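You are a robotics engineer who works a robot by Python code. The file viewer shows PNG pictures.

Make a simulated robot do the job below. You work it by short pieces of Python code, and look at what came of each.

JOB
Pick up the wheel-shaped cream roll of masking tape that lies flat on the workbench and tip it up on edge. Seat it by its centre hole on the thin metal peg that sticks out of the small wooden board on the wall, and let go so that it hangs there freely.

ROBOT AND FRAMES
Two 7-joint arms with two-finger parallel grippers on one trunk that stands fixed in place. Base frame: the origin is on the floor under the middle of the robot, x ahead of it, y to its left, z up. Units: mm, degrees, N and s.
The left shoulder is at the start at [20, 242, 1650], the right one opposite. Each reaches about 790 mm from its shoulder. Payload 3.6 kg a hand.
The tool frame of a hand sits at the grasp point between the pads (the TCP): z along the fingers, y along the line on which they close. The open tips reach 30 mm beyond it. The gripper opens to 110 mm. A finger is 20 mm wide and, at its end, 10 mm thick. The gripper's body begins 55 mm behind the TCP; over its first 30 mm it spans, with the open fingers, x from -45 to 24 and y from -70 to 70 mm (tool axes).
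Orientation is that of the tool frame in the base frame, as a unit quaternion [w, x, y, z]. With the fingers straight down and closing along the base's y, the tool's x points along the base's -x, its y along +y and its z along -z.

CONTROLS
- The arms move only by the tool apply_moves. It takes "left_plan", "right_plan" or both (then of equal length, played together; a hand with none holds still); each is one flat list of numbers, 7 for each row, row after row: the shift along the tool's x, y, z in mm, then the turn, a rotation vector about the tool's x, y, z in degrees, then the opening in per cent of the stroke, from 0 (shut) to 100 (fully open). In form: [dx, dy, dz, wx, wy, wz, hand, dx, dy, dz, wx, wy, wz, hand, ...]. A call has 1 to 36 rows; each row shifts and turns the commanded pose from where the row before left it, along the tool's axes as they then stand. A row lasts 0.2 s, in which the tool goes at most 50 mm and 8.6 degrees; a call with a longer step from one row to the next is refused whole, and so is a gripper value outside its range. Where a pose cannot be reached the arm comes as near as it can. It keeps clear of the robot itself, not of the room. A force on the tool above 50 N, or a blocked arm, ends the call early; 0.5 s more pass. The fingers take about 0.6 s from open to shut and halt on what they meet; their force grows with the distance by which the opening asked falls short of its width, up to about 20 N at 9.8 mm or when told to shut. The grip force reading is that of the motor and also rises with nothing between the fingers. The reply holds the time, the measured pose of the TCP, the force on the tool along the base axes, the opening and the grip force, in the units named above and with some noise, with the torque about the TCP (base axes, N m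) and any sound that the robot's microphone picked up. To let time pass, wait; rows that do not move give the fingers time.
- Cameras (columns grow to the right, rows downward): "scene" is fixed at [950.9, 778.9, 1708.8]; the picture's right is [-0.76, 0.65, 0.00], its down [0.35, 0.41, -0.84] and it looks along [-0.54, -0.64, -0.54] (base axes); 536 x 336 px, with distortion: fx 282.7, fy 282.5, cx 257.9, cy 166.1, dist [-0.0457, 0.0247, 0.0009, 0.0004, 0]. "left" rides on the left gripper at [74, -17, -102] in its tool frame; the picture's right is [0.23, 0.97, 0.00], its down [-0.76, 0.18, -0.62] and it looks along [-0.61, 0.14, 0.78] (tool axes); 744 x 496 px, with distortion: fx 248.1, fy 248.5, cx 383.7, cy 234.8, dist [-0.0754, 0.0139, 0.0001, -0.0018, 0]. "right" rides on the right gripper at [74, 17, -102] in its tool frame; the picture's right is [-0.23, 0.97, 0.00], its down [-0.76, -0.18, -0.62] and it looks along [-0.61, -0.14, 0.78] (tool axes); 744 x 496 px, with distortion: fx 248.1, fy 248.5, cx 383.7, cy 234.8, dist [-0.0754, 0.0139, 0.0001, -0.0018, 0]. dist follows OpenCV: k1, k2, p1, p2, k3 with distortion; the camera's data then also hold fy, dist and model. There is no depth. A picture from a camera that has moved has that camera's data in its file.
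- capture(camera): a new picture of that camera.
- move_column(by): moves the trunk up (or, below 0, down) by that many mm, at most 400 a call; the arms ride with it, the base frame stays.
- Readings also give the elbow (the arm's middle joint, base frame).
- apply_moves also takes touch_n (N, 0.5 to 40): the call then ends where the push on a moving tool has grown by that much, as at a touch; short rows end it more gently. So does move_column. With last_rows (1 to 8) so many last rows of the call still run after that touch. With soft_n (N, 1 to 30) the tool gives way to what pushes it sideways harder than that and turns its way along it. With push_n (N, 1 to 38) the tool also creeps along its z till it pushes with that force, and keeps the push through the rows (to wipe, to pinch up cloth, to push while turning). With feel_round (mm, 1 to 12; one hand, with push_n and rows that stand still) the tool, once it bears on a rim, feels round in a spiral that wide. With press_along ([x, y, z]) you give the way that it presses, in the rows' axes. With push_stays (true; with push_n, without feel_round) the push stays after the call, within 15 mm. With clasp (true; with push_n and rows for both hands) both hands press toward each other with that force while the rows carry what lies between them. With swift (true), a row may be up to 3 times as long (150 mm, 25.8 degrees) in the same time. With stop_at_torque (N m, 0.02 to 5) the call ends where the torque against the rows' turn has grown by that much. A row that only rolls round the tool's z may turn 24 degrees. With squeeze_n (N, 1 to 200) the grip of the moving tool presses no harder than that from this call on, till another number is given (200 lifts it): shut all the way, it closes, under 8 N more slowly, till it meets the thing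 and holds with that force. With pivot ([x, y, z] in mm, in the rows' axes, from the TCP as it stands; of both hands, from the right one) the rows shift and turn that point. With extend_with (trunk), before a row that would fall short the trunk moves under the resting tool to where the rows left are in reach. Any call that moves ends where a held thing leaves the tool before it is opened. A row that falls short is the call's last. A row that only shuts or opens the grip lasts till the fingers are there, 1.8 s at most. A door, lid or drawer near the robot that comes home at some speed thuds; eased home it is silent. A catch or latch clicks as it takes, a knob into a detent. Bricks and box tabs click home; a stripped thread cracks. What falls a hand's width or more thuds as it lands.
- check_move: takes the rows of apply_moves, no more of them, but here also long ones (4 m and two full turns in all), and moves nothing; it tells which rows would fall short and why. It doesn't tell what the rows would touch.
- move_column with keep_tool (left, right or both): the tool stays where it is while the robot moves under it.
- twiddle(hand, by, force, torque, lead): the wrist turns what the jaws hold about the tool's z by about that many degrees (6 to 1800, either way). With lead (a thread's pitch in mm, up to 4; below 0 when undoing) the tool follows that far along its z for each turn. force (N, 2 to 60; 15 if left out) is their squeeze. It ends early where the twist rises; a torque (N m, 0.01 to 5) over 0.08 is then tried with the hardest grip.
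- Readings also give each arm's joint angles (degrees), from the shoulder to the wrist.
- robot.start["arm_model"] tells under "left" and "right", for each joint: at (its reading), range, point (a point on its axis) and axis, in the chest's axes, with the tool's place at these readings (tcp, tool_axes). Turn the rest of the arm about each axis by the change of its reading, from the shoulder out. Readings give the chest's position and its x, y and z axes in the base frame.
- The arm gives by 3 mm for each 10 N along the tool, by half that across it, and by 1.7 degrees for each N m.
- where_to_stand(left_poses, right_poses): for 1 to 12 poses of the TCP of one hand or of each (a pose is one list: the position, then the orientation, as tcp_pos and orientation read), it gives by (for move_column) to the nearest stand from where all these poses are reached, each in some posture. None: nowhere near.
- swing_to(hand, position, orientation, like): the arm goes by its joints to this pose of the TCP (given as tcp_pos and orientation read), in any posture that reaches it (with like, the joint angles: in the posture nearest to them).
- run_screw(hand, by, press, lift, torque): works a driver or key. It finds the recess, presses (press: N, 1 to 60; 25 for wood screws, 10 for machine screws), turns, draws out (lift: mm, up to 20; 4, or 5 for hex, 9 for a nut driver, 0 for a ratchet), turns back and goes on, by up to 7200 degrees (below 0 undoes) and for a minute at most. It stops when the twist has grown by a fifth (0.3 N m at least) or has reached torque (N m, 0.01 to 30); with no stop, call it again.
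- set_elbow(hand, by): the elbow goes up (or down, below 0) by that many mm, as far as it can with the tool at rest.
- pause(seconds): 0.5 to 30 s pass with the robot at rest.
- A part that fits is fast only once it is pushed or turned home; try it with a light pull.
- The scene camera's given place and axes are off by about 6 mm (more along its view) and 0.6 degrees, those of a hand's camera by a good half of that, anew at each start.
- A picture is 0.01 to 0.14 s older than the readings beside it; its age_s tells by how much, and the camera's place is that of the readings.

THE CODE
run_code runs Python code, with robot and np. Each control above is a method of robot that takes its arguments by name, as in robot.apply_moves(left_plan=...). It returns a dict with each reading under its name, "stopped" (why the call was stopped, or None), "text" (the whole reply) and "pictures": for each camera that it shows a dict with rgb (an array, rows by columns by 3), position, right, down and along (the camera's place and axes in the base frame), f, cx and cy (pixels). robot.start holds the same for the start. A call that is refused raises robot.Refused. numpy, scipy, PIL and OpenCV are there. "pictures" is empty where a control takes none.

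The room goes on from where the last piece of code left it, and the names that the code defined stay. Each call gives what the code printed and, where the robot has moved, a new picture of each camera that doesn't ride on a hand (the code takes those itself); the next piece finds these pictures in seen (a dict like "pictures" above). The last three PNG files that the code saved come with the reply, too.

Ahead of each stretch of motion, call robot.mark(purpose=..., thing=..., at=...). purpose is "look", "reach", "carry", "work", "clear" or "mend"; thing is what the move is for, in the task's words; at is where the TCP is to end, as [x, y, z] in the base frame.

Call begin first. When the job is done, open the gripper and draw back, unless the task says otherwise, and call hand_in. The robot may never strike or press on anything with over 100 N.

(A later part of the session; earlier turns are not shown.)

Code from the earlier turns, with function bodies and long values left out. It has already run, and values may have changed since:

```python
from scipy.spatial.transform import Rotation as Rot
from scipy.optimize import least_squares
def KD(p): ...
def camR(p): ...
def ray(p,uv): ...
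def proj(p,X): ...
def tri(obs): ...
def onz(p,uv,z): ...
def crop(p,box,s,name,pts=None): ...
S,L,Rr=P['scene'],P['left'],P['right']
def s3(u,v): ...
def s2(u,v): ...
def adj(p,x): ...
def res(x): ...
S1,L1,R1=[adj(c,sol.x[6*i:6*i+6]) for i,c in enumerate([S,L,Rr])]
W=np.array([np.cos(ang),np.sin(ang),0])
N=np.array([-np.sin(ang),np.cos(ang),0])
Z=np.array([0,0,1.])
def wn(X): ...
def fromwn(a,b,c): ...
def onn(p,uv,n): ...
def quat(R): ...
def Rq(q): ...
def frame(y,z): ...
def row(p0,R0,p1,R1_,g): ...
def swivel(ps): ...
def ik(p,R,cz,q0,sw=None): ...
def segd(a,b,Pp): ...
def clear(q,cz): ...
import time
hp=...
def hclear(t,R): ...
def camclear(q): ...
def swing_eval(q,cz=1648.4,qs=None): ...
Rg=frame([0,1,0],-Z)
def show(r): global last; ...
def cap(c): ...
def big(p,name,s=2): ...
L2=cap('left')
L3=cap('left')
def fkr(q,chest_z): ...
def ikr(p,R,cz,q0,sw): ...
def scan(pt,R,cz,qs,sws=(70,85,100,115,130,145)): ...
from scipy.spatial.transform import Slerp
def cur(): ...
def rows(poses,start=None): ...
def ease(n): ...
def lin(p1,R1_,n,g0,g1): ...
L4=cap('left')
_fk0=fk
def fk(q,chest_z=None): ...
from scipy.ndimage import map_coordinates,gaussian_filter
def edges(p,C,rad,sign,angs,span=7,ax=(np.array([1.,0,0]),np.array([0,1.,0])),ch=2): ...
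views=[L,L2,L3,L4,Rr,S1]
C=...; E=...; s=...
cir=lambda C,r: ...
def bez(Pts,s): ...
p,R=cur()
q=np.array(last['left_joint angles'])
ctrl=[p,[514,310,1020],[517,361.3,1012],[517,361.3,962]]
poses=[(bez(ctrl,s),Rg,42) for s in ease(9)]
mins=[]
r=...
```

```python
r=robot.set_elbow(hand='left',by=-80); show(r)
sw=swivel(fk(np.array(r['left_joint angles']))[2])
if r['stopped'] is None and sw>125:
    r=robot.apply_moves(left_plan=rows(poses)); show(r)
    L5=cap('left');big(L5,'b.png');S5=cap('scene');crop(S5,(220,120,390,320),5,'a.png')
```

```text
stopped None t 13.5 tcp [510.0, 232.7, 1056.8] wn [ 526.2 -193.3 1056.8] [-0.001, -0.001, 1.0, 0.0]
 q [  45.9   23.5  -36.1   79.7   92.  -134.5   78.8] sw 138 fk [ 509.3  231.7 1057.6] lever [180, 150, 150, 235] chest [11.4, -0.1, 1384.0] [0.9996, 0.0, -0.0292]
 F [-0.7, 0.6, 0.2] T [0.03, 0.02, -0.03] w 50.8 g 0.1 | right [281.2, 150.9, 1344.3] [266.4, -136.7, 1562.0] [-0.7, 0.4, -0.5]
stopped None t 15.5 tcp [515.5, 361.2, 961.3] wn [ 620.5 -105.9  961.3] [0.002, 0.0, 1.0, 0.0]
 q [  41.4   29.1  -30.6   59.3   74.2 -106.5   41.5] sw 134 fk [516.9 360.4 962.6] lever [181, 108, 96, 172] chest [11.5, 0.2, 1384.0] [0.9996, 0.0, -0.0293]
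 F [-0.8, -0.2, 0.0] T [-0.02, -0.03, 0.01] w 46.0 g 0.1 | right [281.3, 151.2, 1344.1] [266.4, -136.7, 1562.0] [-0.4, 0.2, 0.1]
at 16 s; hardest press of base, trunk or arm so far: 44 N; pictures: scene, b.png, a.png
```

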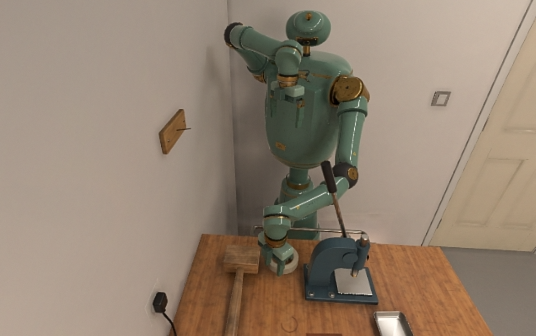

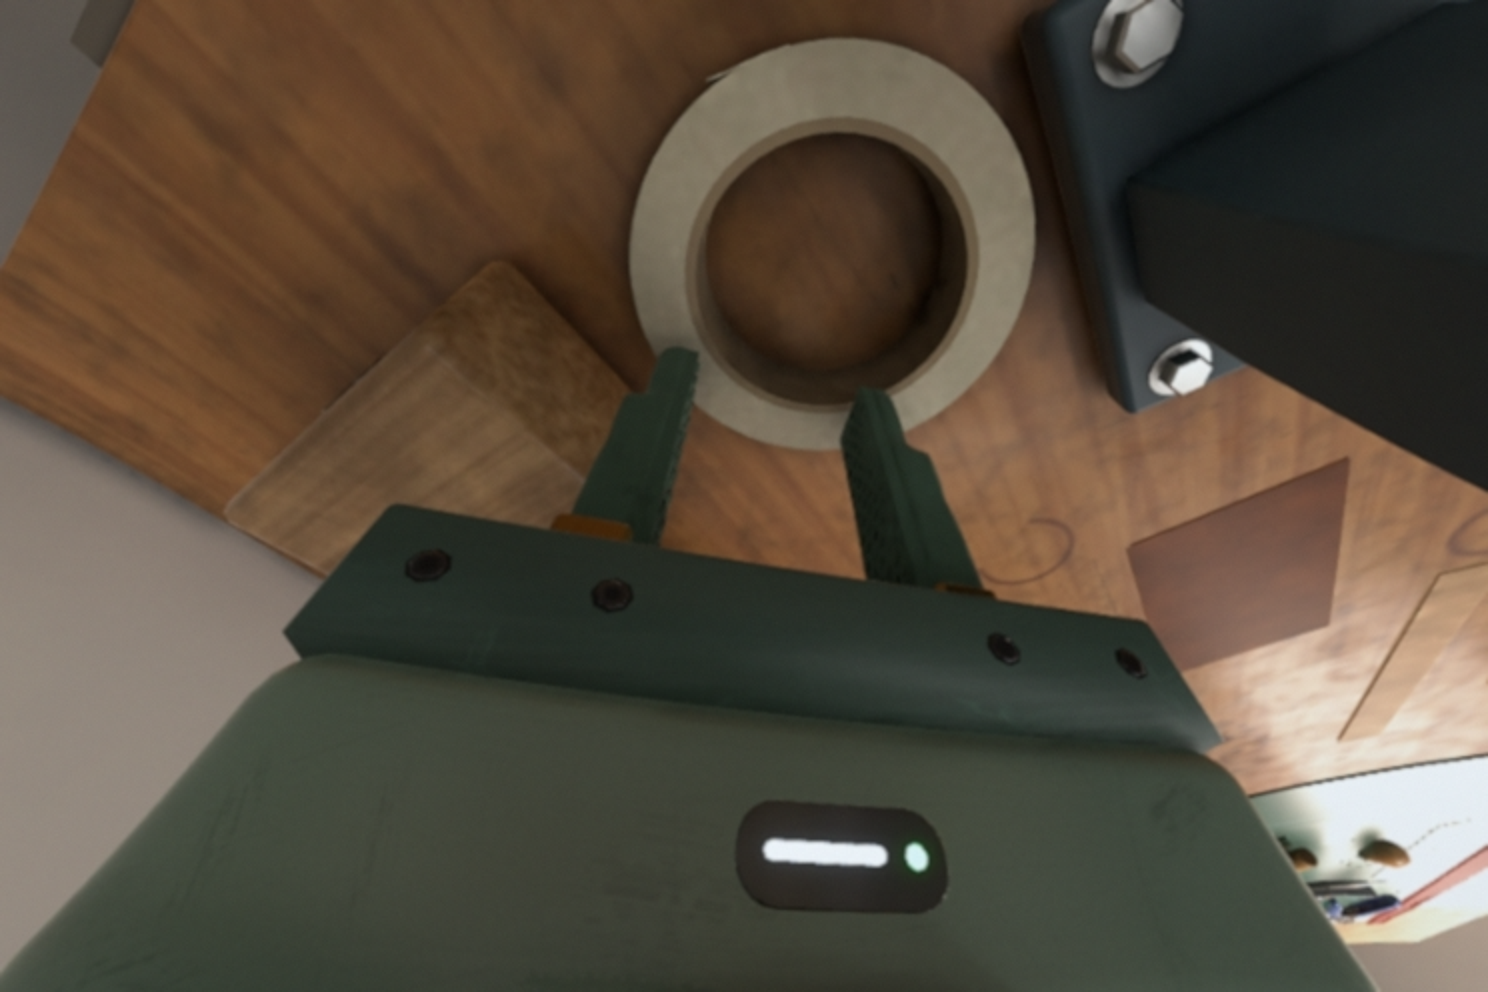

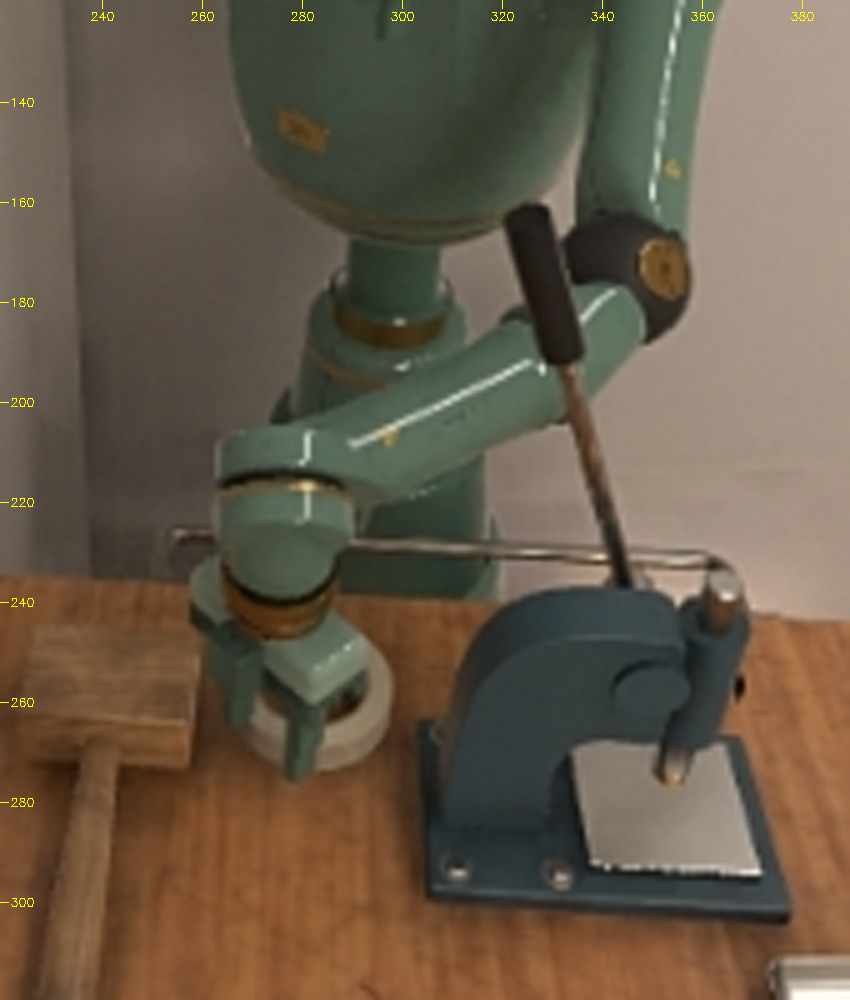

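```python
print(last['text'][-420:])
def fitroll(p,C0,z):
    C1=np.array(C0,float)
    for it in range(3):
        eo=edges(p,C1,57.4,-1,np.arange(0,360,8));ei=edges(p,C1,38.5,1,np.arange(0,360,8))
        A=[np.array([onz(p,uv,z)[:2] for uv in l]) for l in(eo,ei)]
        s1=least_squares(lambda x:np.r_[np.linalg.norm(A[0]-x[:2],axis=1)-x[2],np.linalg.norm(A[1]-x[:2],axis=1)-x[3]],[C1[0],C1[1],57,39],loss='cauchy');C1[:2]=s1.x[:2]
    return C1,s1.x[2:]
Cold=C.copy()
C5,rad=fitroll(L5,onz(L5,s2(832,268),919.4),919.4);print(C5,rad,wn(C5),wn(Cold))
L6=cap('left');S6=cap('scene');R6=cap('right')
C6,rad=fitroll(L6,C5,919.4);print(C6,rad,L5['age_s'],L6['age_s'])
crop(L6,(290,5,570,245),4,'a.png',proj(L6,np.r_[cir(C6,57.4),cir(C6,38),cir(C6-24*Z,38)]))
crop(S6,(220,220,340,310),8,'b.png',proj(S1,np.r_[cir(C6,57.4),cir(C6-24*Z,57.4)]))
big(R6,'c.png')
```

```text
ht_grasp_force: 0.0
right_joint angles: [129.5, -14.0, -96.2, 83.0, 158.3, -96.9, 121.3]
right_elbow: [266.4, -136.7, 1562.0]
left joints allow a turn about the tool's z of: [210.0, -190.0]
trunk travel left (down, up): [-497.0, 266.0]
chest position: [11.5, 0.2, 1384.0]
chest axes: [[0.9996, 0.0, -0.0293], [0.0, 1.0, -0.0002], [0.0293, 0.0002, 0.9996]]
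hardest press of base, trunk or arm so far: 44 N
stops so far: 1
[485.6 373.4 919.4] [58.5 39.6] [607.8 -76.1 919.4] [655.  -73.  919.4]
[479.7 373.7 919.4] [59.6 36.8] 0.101 0.101
at 16 s; hardest press of base, trunk or arm so far: 44 N; pictures: a.png, b.png, c.png
```

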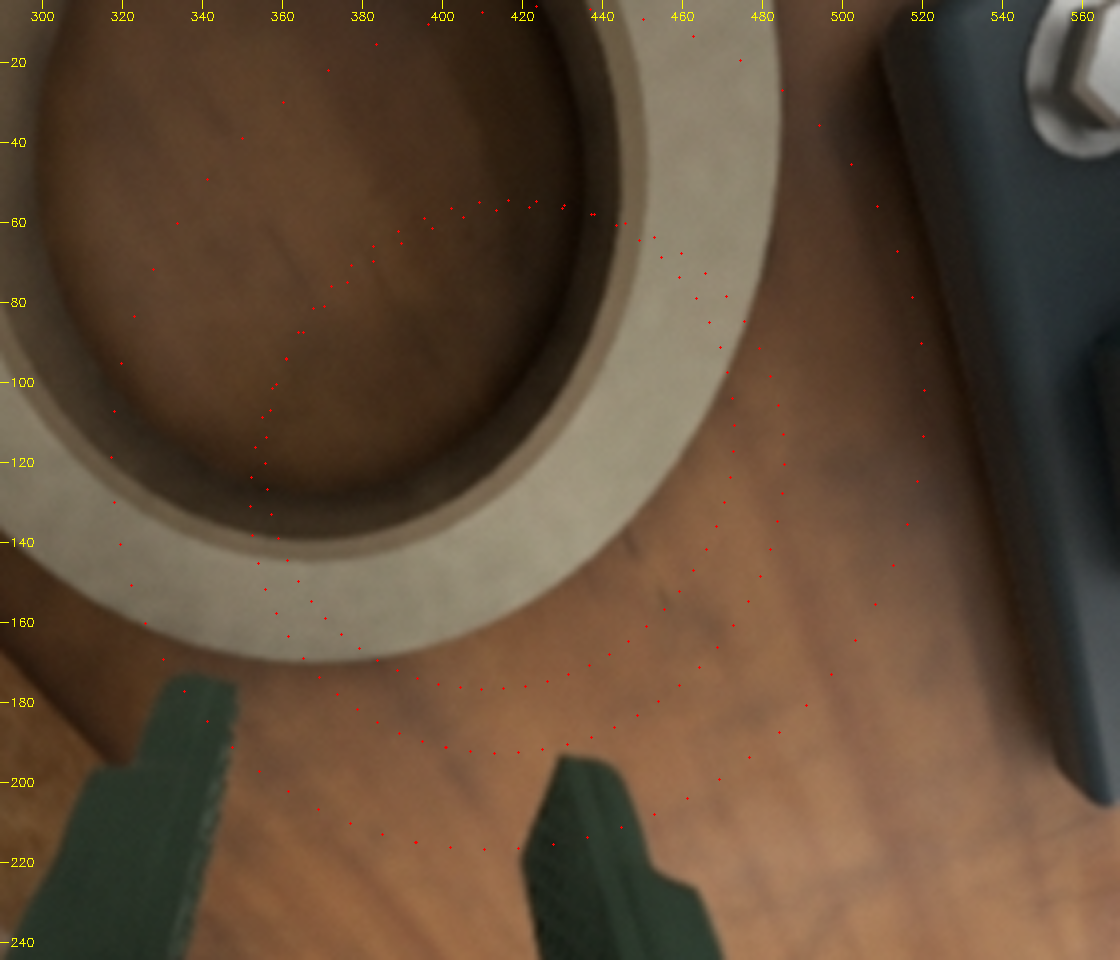

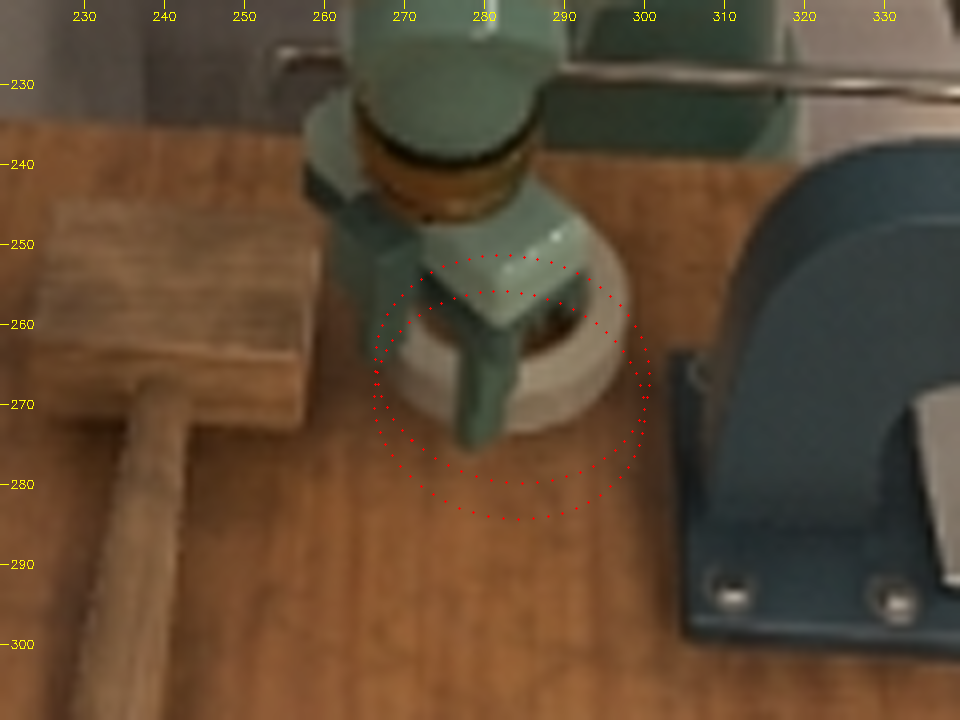

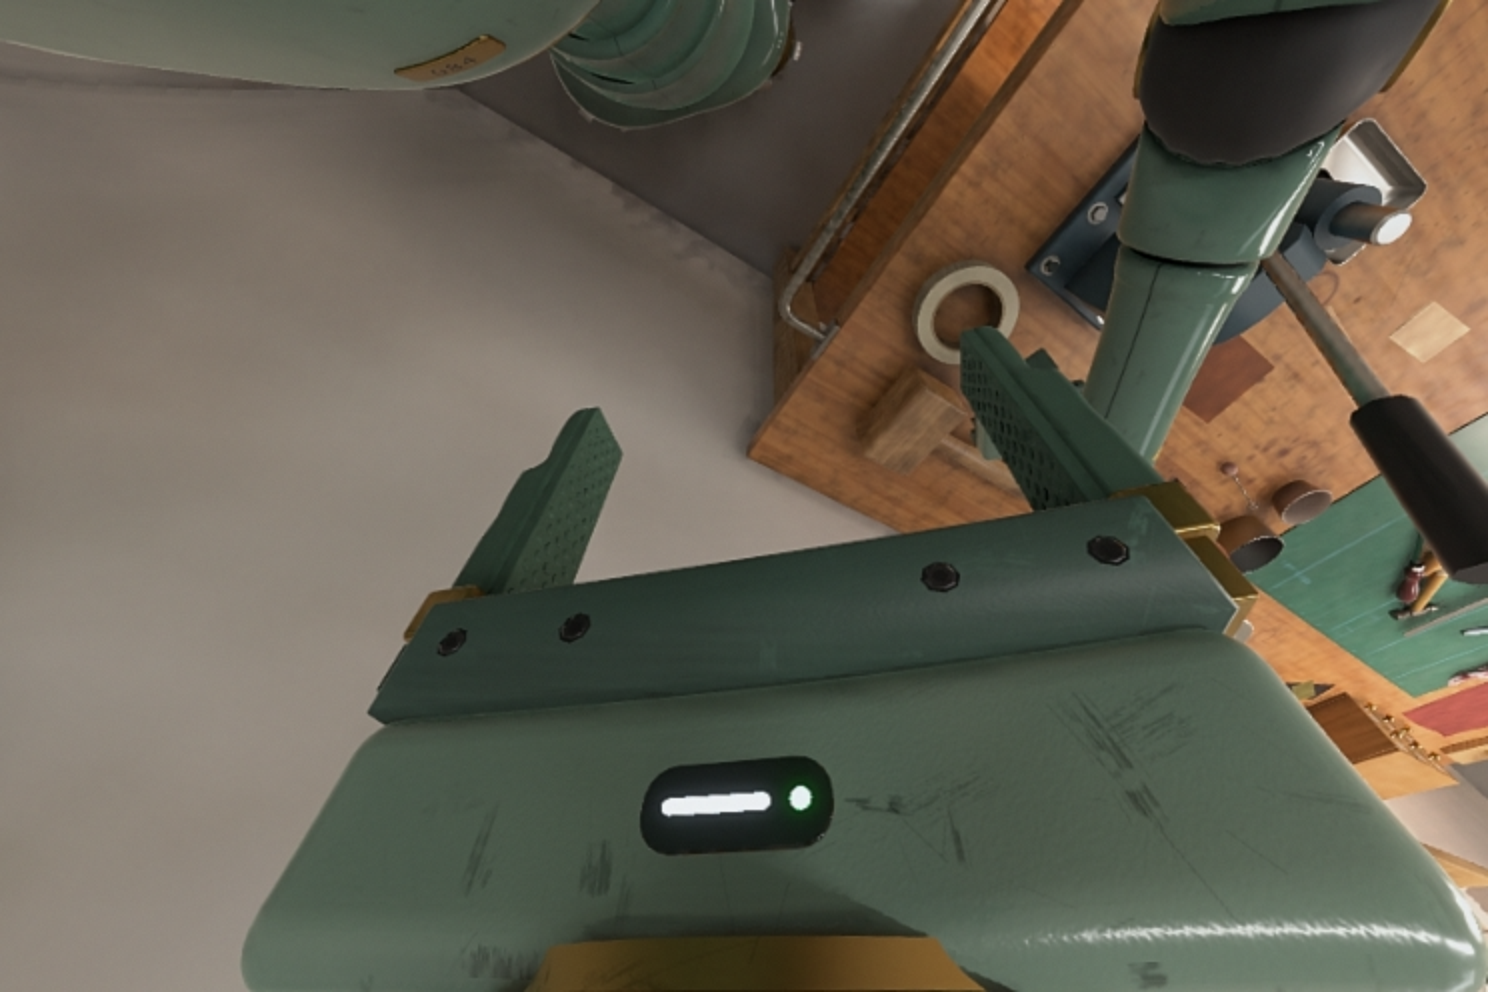

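```python
C6,rad=fitroll(L6,onz(L6,(372,55),919.4),919.4);print(C6,rad,wn(C6))
time.sleep(.5)
L7=cap('left');C7,rad=fitroll(L7,C6,919.4);print(C7,rad,wn(C7))
crop(L7,(180,0,560,240),3,'a.png',proj(L7,np.r_[cir(C7,57.4),cir(C7,38),cir(C7-24*Z,38)]))
print('mallet',[wn(onz(L5,s2(*u),z)) for u,z in[((497,260),895),((428,340),948),((585,475),948),((228,515),948)]])
print('leather',tri([(L2,s2(982,272)),(L3,s2(1005,298)),(L4,s2(1191,483)),(L5,s2(1127,550))]),tri([(L2,s2(1055,230)),(L3,s2(1090,250)),(L4,s2(1344,417)),(L5,s2(1350,458))]))
print('bolt',tri([(L2,s2(939,91)),(L3,s2(965,94)),(L4,s2(1236,176)),(L5,s2(1137,32))]))
```

```text
[451.  336.4 919.4] [58.3 39.6] [557.2 -78.1 919.4]
[451.  336.4 919.4] [58.3 39.7] [557.2 -78.1 919.4]
mallet [array([ 548.5, -167.6,  895. ]), array([ 554.6, -167. ,  948. ]), array([ 608.8, -164. ,  948. ]), array([ 554.4, -287.5,  948. ])]
leather (array([577.4, 563.3, 901.7]), [0.7, 0.4, 1.2, 1.2]) (array([503.8, 630.6, 900.8]), [2.1, 0.4, 1.6, 1.0])
bolt (array([410.9, 425.2, 919.5]), [1.4, 1.6, 1.7, 1.0])
at 16 s; hardest press of base, trunk or arm so far: 44 N; pictures: a.png
```

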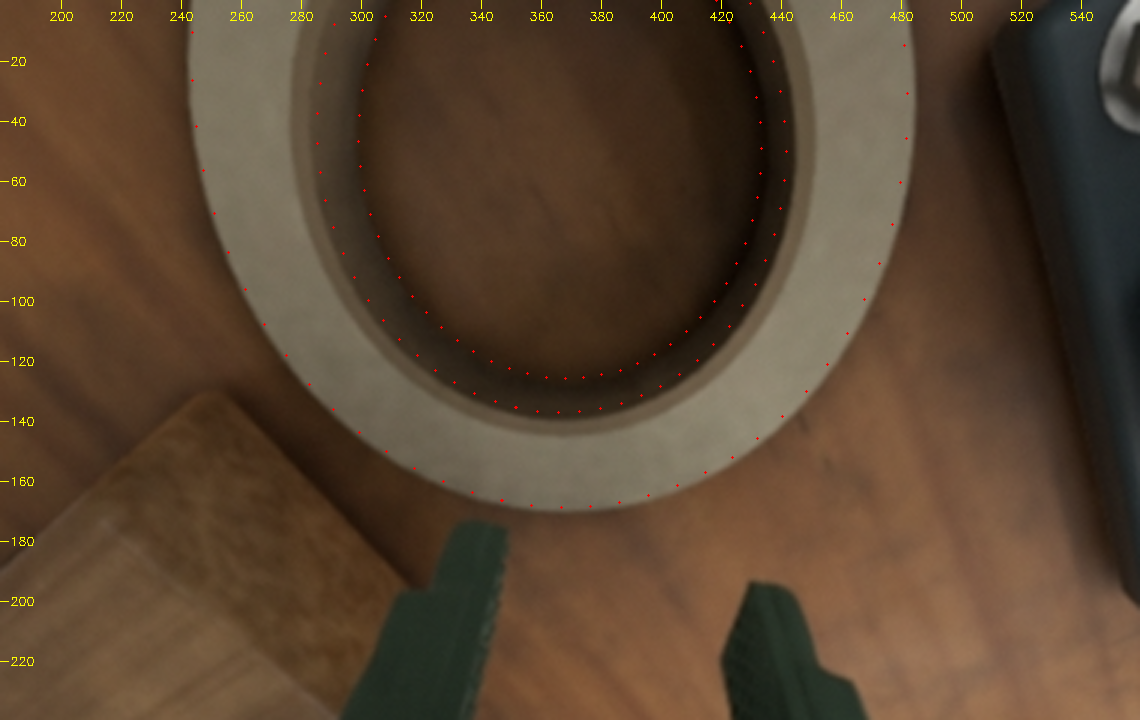

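```python
crop(L7,(310,160,470,240),8,'a.png')
crop(L2,(245,145,505,255),5,'b.png')
p,R=cur()
def toolcam(pic,p,R):
    q=dict(pic);q['position']=R.T@(pic['position']-p)
    for k in('right','down','along'): q[k]=R.T@pic[k]
    return q
TC=toolcam(L7,p,R);print(TC['position'])
def sh(c,d): q=dict(c);q['position']=c['position']+np.array(d);return q
print(tri([(sh(TC,[0,23,0]),s2(698,351)),(sh(TC,[0,55,0]),s2(584,329))]),tri([(sh(TC,[0,-23,0]),s2(861,388)),(sh(TC,[0,-55,0]),s2(959,408))]))
print(tri([(sh(TC,[0,23,0]),s2(698,351)),(sh(TC,[0,55,0]),s2(584,329)),(sh(TC,[0,-23,0]),s2(861,388)),(sh(TC,[0,-55,0]),s2(959,408))]))
print(tri([(sh(TC,[0,55,0]),s2(584,388)),(sh(TC,[0,-23,0]),s2(840,440)),(sh(TC,[0,-55,0]),s2(933,458))]))
```

```text
[  72.7  -16.9 -103.5]
(array([ 8.5,  0.8, 27.4]), [0.2, 0.2]) (array([ 9. ,  3.5, 25.9]), [0.2, 0.2])
(array([10.8,  1.7, 22.6]), [0.8, 0.4, 0.7, 0.3])
(array([-8.5,  2.2, 23.1]), [0.4, 0.3, 0.2])
at 16 s; hardest press of base, trunk or arm so far: 44 N; pictures: a.png, b.png
```

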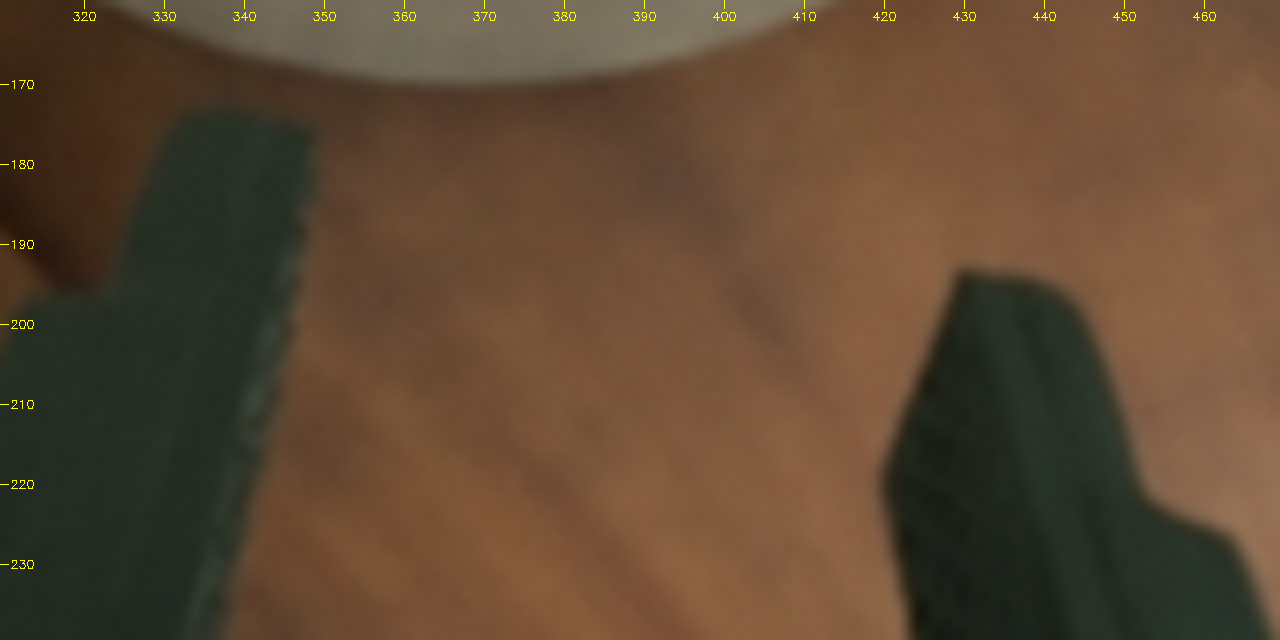

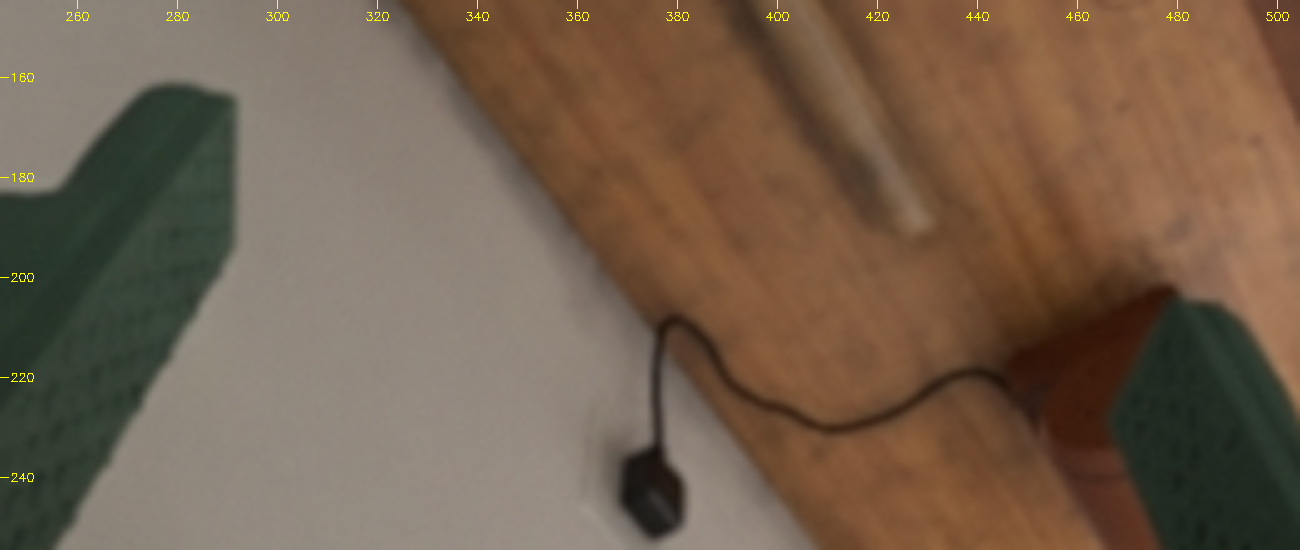

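```python
pg=np.array([451,286.8,928.])
robot.mark(purpose='reach',thing='roll of masking tape',at=list(pg))
p,R=cur()
ctrl=[p,[470,309,966],[451,286.8,972],[451,286.8,954]]
r=robot.apply_moves(left_plan=rows([(bez(ctrl,s),Rg,42) for s in ease(7)])); show(r)
L8=cap('left');C8,rad=fitroll(L8,C7+[0,0,2.6],922);print(C8,rad)
if r['stopped'] is None and np.linalg.norm(C8[:2]-C7[:2])<3.5 and abs(rad[0]-57.3)<1.5 and abs(rad[1]-39)<1.8:
    pg=np.array([C8[0],C8[1]-2-48,928])
    r=robot.apply_moves(left_plan=rows(lin(pg,Rg,4,42,42)),touch_n=4); show(r)
L9=cap('left');big(L9,'b.png')
```

```text
stopped None t 17.8 tcp [451.3, 285.9, 953.7] wn [ 521.9 -114.2  953.7] [-0.002, 0.0, 1.0, 0.003]
 q [  29.5   30.8  -33.2   83.8   77.2 -114.8   62.5] sw 133 fk [451.8 286.4 955.7] lever [217, 156, 148, 200] chest [11.4, 0.1, 1384.0] [0.9996, 0.0, -0.0292]
 F [0.1, 0.1, -0.2] T [-0.03, 0.0, -0.03] w 46.0 g 0.1 | right [281.2, 151.1, 1344.1] [266.4, -136.7, 1562.0] [0.1, -0.5, 0.5]
[448.3 333.4 922. ] [57.  38.8]
at 18 s; hardest press of base, trunk or arm so far: 44 N; pictures: scene, b.png
```

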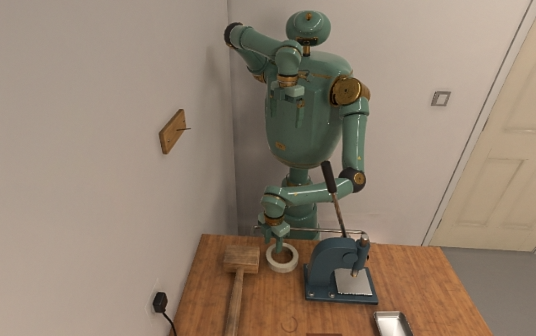

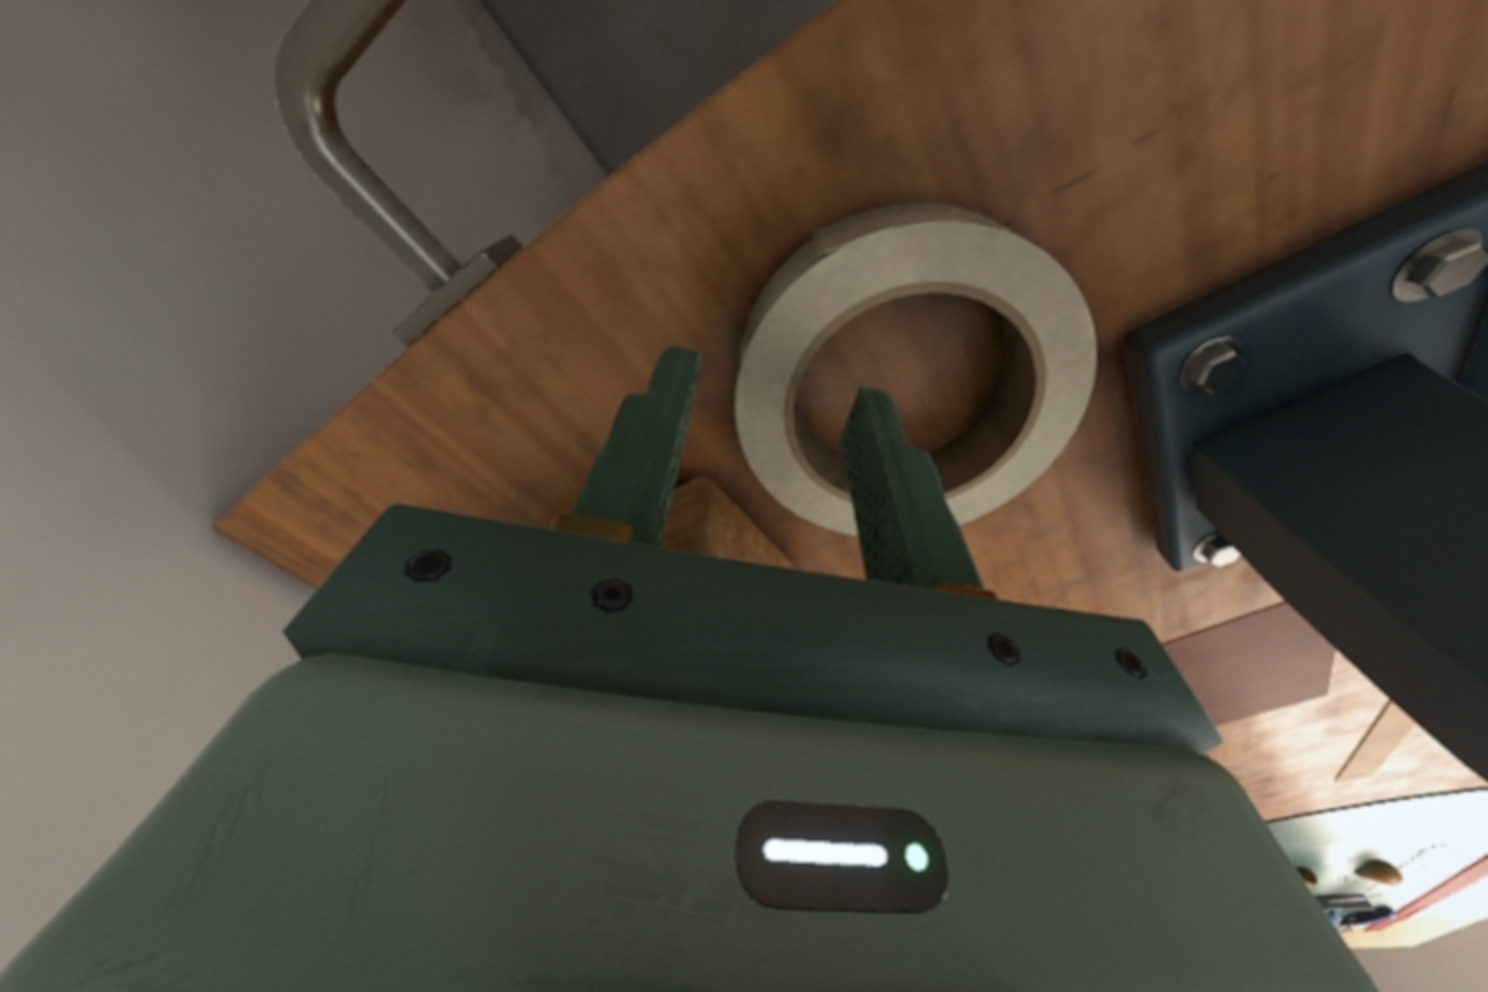

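```python
pg=np.array([449,284.8,928.])
r=robot.apply_moves(left_plan=rows(lin(pg,Rg,4,42,42)),touch_n=4); show(r)
L9=cap('left');C9,rad=fitroll(L9,C8-[0,0,1],921);print(C9,rad)
if r['stopped'] is None and np.linalg.norm(C9[:2]-C8[:2])<4:
    r=robot.apply_moves(left_plan=[0,0,0,0,0,0,0]); show(r)
L10=cap('left');big(L10,'b.png');S10=cap('scene');crop(S10,(220,200,340,290),8,'a.png')
```

```text
stopped None t 19.3 tcp [450.2, 286.1, 929.9] wn [ 521.2 -113.3  929.9] [0.002, 0.0, 1.0, -0.001]
 q [  27.7   28.9  -32.5   80.1   72.2 -109.3   57.6] sw 135 fk [449.3 285.5 930.2] lever [225, 165, 156, 207] chest [10.9, 0.5, 1385.2] [0.9996, 0.0, -0.0289]
 F [-0.6, -0.1, -0.2] T [-0.01, -0.01, 0.0] w 46.0 g 0.0 | right [281.2, 151.2, 1344.1] [266.4, -136.7, 1562.0] [-0.1, -0.3, -0.2]
[448.5 334.3 921. ] [57.8 39.2]
stopped None t 20.1 tcp [449.7, 286.2, 929.5] wn [ 521.  -112.9  929.5] [0.002, 0.0, 1.0, -0.002]
 q [  27.6   29.   -32.4   80.3   72.2 -109.2   57.5] sw 135 fk [449.5 285.9 930.5] lever [225, 165, 156, 206] chest [11.1, 0.6, 1385.1] [0.9996, 0.0, -0.029]
 F [-0.2, -0.7, 0.0] T [-0.06, 0.01, -0.04] w 15.3 g 20.5 | right [281.4, 151.3, 1344.0] [266.4, -136.7, 1562.0] [-0.1, 0.0, -0.8]
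at 20 s; hardest press of base, trunk or arm so far: 44 N; pictures: scene, b.png, a.png
```

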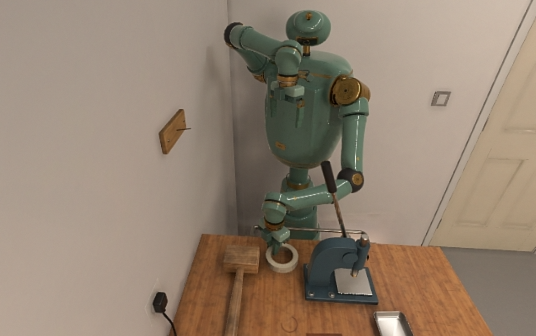

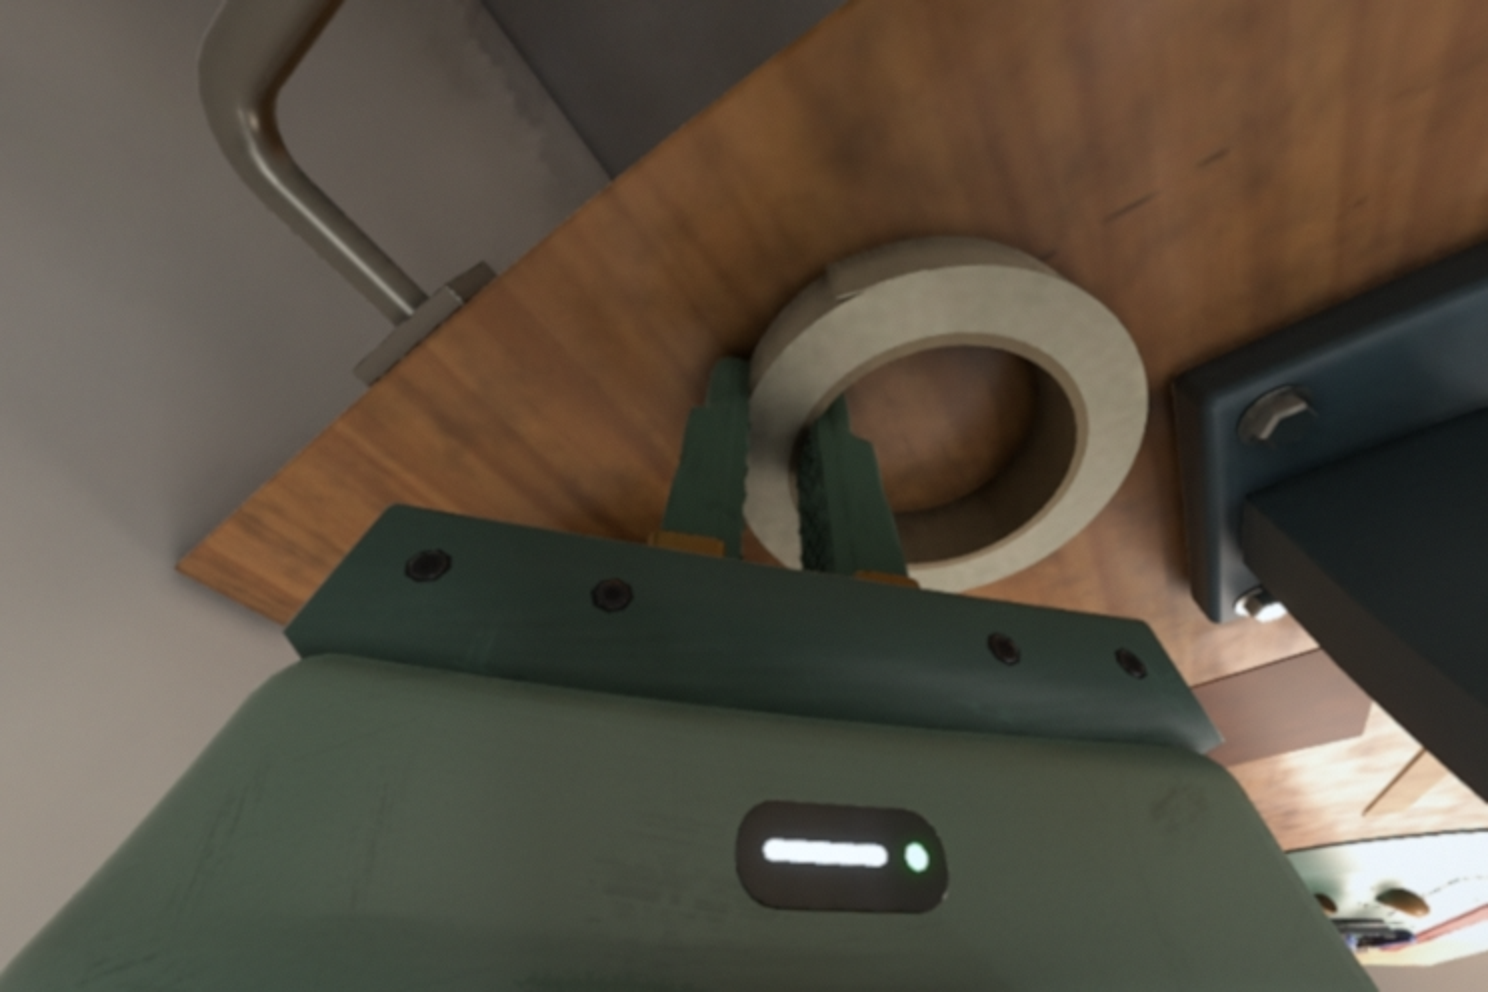

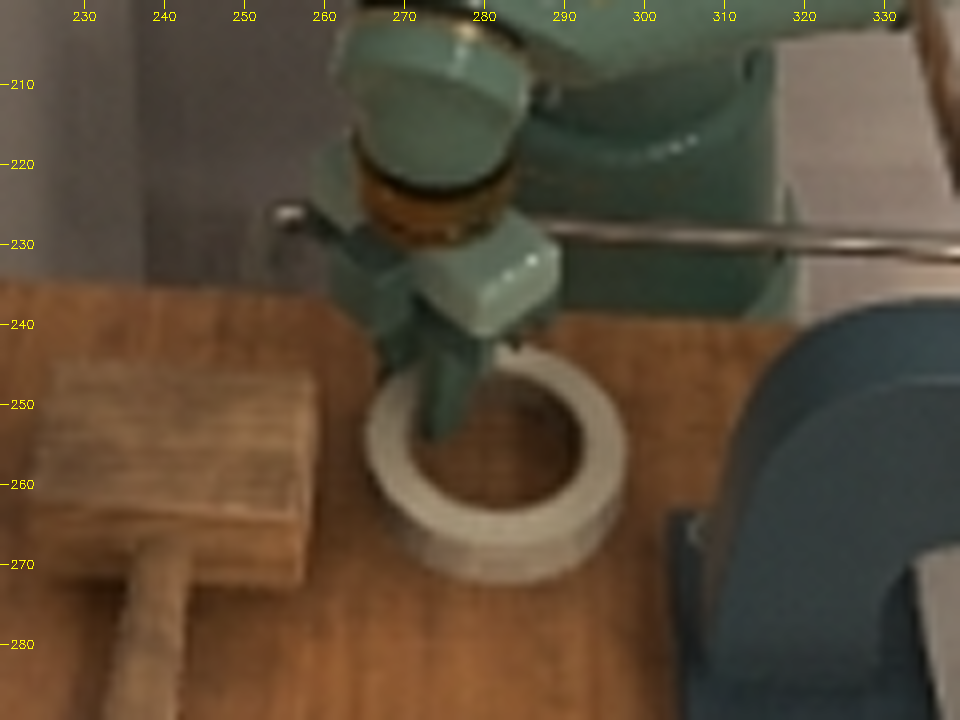

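```python
a=np.radians(22)
Rp=frame(W*np.cos(a)-Z*np.sin(a),-N)
cen=fromwn(562,-268,1369); pp=cen-48*Rp[:,1]
p,R=cur();q=np.array(last['left_joint angles'])
w0=p-190*R[:,2];w1=pp-190*Rp[:,2]
sl=Slerp([0,1],Rot.from_matrix([R,Rp]))
poses=[]
for s in ease(24):
    u=np.clip((s-.08)/.92,0,1);u=u**1.35
    Rs=sl(u).as_matrix();ws=bez([w0,w0+Z*120,w1-Z*60-N*15,w1],s)
    poses.append((ws+190*Rs[:,2],Rs,0))
rw=np.array(rows(poses)).reshape(-1,7);print(np.linalg.norm(rw[:,:3],axis=1).max(),np.linalg.norm(rw[:,3:6],axis=1).max())
ring=np.array([[57.5*np.cos(t),48+57.5*np.sin(t),z] for t in np.linspace(0,6.28,24) for z in(10,34)])
rh=np.array(last['right_tcp_pos'])+np.r_[hp,[[0,y,-190] for y in(-45,45)]]@Rg.T
qq=q
for pt,Rs,_ in poses[1::2]:
    X=pt+ring@Rs.T;H=pt+hp@Rs.T
    qq,e=ik(pt,Rs,0,qq,135)
    print(wn(pt),'roll n',round((X@N).min()),round((X@N).max()),'zmin',round(X[:,2].min()),'rh',round(np.linalg.norm(H[:,None]-rh[None],axis=2).min()),qq,[c and c[0] for c in scan(pt,Rs,0,qq,(90,110,135))])
print(robot.check_move(left_plan=rows(poses+[(pp-N*80,Rp,0)]))['text'])
```

```text
33.0718587261489 6.838718042027152
[ 521.  -112.9  936.5] roll n -136 -21 zmin 902 rh 263 [  27.6   29.1  -31.8   81.2   73.1 -110.7   58.3] [97, 119, 155]
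[ 520.9 -112.6  955.6] roll n -136 -21 zmin 921 rh 245 [  28.1   30.1  -31.1   84.5   76.4 -115.1   61.6] [93, 115, 150]
[ 522.8 -121.8  983.7] roll n -147 -31 zmin 945 rh 222 [  29.    31.5  -30.2   88.7   79.4 -116.9   63.5] [89, 109, 144]
[ 526.4 -141.6 1019.4] roll n -172 -54 zmin 971 rh 198 [  30.4   33.   -29.    93.3   81.1 -114.2   62.6] [85, 103, 136]
[ 530.5 -168.6 1062.7] roll n -204 -88 zmin 1003 rh 175 [  32.3   34.5  -27.8   97.5   81.6 -107.7   59.4] [81, 97, 127]
[ 533.6 -199.  1113.9] roll n -239 -129 zmin 1042 rh 156 [ 34.7  35.9 -26.6 101.1  81.3 -98.1  54.6] [79, 92, 119]
[ 534.6 -227.9 1172.1] roll n -271 -173 zmin 1091 rh 141 [ 37.2  37.2 -25.6 103.9  80.9 -86.6  48.8] [78, 88, 111]
[ 532.7 -250.3 1233.7] roll n -294 -213 zmin 1148 rh 131 [ 39.7  38.3 -24.8 106.   80.7 -74.2  42.6] [80, 85, 105]
[ 528.6 -263.7 1292.6] roll n -306 -244 zmin 1208 rh 118 [ 41.9  39.3 -24.2 107.3  81.3 -62.5  36.3] [85, 83, 100]
[ 523.5 -268.7 1341.9] roll n -307 -264 zmin 1261 rh 103 [ 43.7  40.  -23.8 108.1  82.6 -52.5  30.3] [92, 84, 96]
[ 519.2 -268.7 1375. ] roll n -304 -275 zmin 1298 rh 94 [ 44.8  40.4 -23.6 108.5  84.1 -45.8  25.6] [97, 86, 94]
[ 517.5 -268.  1387. ] roll n -302 -278 zmin 1312 rh 91 [ 45.3  40.6 -23.5 108.7  84.9 -43.3  23.7] [99, 87, 94]
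every row is in reach
at 20 s; hardest press of base, trunk or arm so far: 44 N; pictures: scene
```

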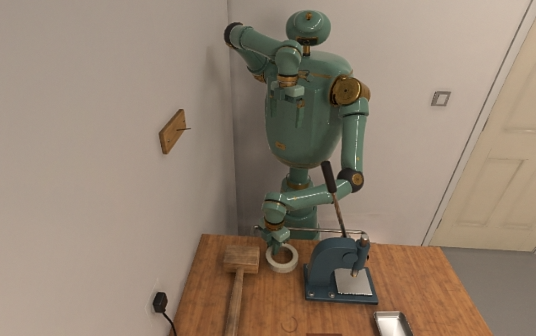

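```python
robot.mark(purpose='carry',thing='roll of masking tape',at=[float(v) for v in fromwn(517.5,-343,1371)])
r=robot.apply_moves(left_plan=rows(poses)); show(r); print(r['text'][-300:])
L11=cap('left');big(L11,'b.png');S11=cap('scene');crop(S11,(140,80,290,190),7,'a.png')
```

```text
stopped None t 25.4 tcp [558.0, 172.3, 1386.1] wn [ 517.8 -270.  1386.1] [0.587, 0.143, 0.693, -0.394]
 q [ 39.7  17.4  -1.7 108.5  84.8 -71.9  20.9] sw 165 fk [ 556.8  171.7 1388.1] lever [202, 152, 121, 138] chest [11.1, 0.4, 1385.2] [0.9996, 0.0, -0.029]
 F [-0.8, -0.2, -1.3] T [-0.03, 0.01, 0.03] w 15.3 g 20.5 | right [281.4, 151.1, 1344.1] [266.4, -136.7, 1562.0] [0.2, -0.4, -1.0]
1562.0]
left joints allow a turn about the tool's z of: [190.0, -150.0]
trunk travel left (down, up): [-497.0, 266.0]
chest position: [11.1, 0.4, 1385.2]
chest axes: [[0.9996, 0.0, -0.029], [0.0, 1.0, -0.0002], [0.029, 0.0002, 0.9996]]
hardest press of base, trunk or arm so far: 44 N
stops so far: 1
at 25 s; hardest press of base, trunk or arm so far: 44 N; pictures: scene, b.png, a.png
```

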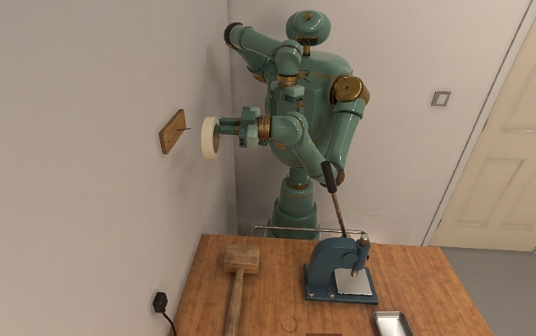

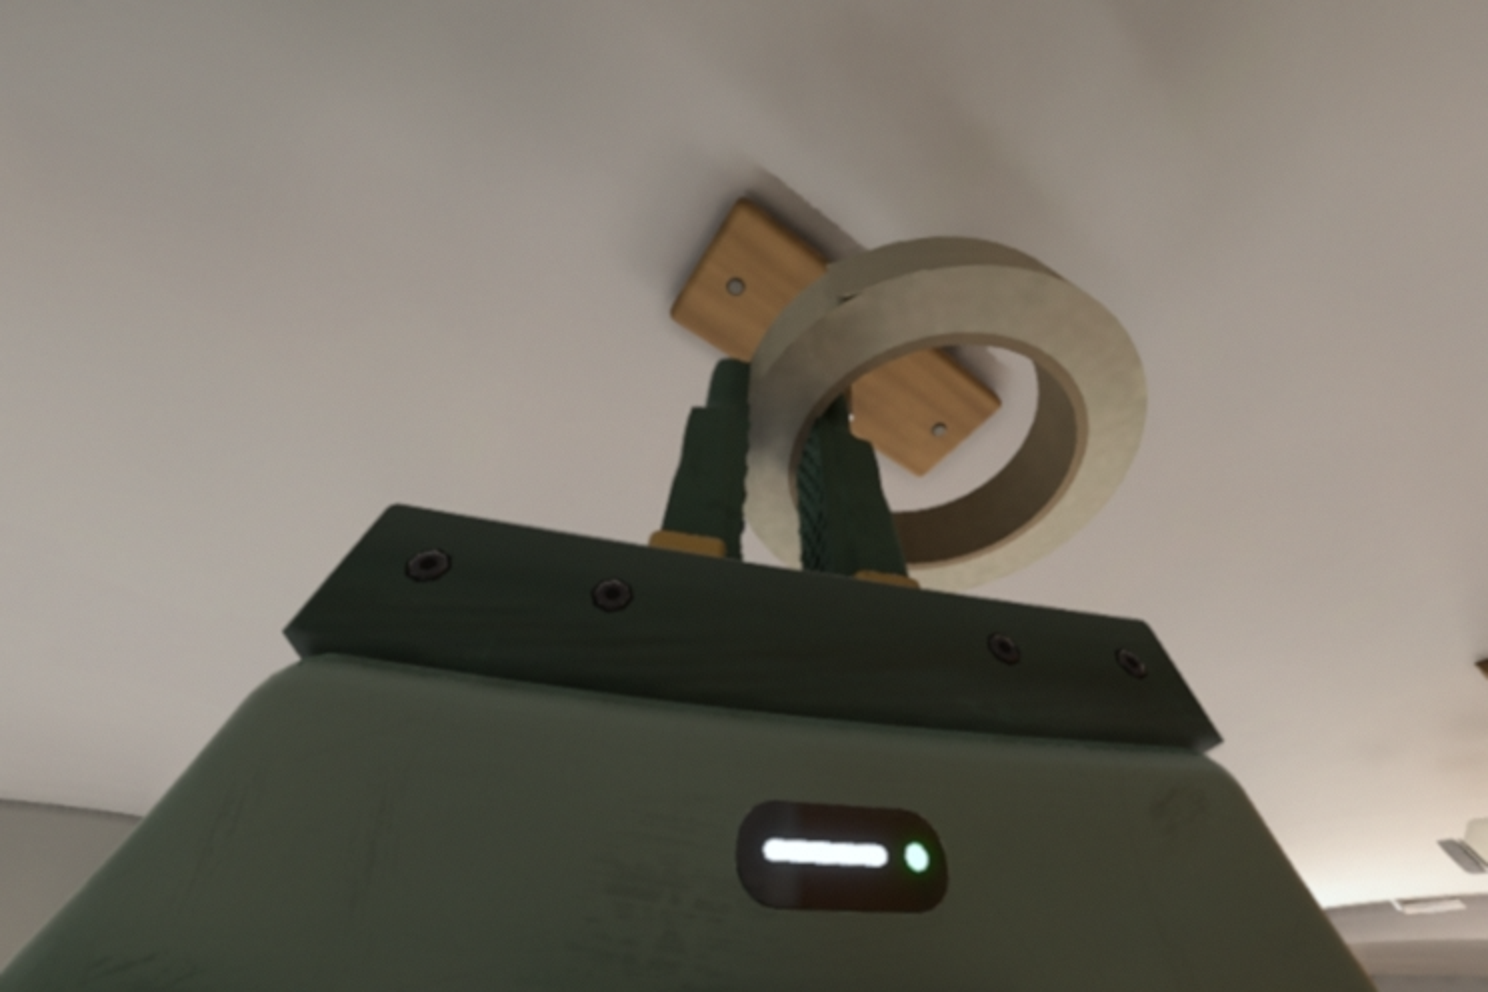

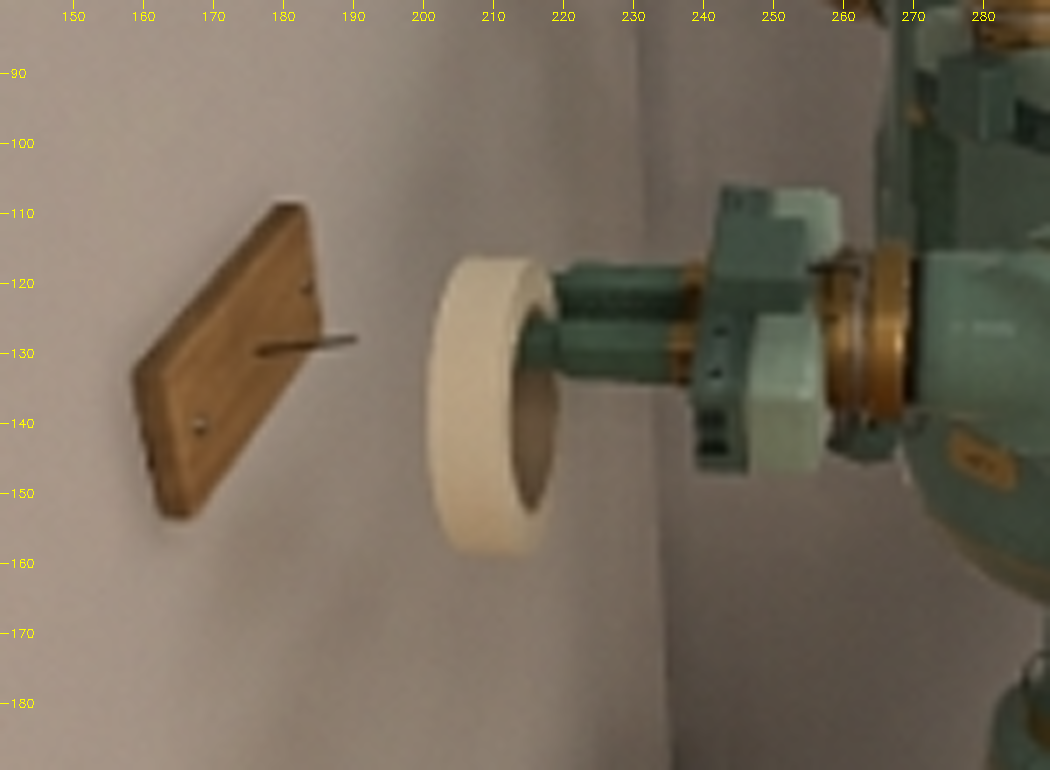

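```python
for k,obs in dict(s_near=[(S1,(183.3,120.4)),(L11,s2(735,286)),(L2,(149,234.3)),(L3,s2(81,655))],s_near2=[(S1,(183.3,120.4)),(L11,s2(735,286))],s_near3=[(L11,s2(735,286)),(L2,(149,234.3)),(L3,s2(81,655))],s_far=[(S1,(168,140.3)),(L11,s2(939,430))],tip=[(S1,(190.5,127.9)),(L11,s2(850,418))]).items():
    X,e=tri(obs);print(k,wn(X),e)
p,R=cur()
def cirt(c,r): return p+np.array([[c[0]+r*np.cos(t),c[1]+r*np.sin(t),c[2]] for t in np.linspace(0,6.28,50)])@R.T
Ct,rad=fitroll(L10,C9,921.5);print('in hand',Rg.T@(np.r_[Ct[:2],921.5]-[449.7,286.2,929.5]),rad)
M=np.r_[cirt([0,48,9],57.3),cirt([0,48,9],38.5),cirt([0,48,33],57.3),cirt([0,48,33],38.5)]
crop(L11,(325,90,585,305),5,'b.png',proj(L11,M));crop(S11,(150,100,250,170),11,'a.png',proj(S1,M))
print(wn(p+R@[0,48,33]),wn(R[:,2]*100))
```

```text
s_near [ 501.5 -380.  1388.8] [2.5, 0.9, 1.5, 1.7]
s_near2 [ 501.1 -378.6 1387.1] [0.5, 0.5]
s_near3 [ 501.5 -382.9 1389.1] [0.2, 0.7, 0.8]
s_far [ 626.1 -379.  1388.2] [0.0, 0.0]
tip [ 563.1 -339.5 1393.5] [0.0, 0.0]
in hand [-0.  48.4  8. ] [58.  39.4]
[ 562.1 -303.2 1367.9] [  -0.4 -100.    -0.1]
at 25 s; hardest press of base, trunk or arm so far: 44 N; pictures: b.png, a.png
```

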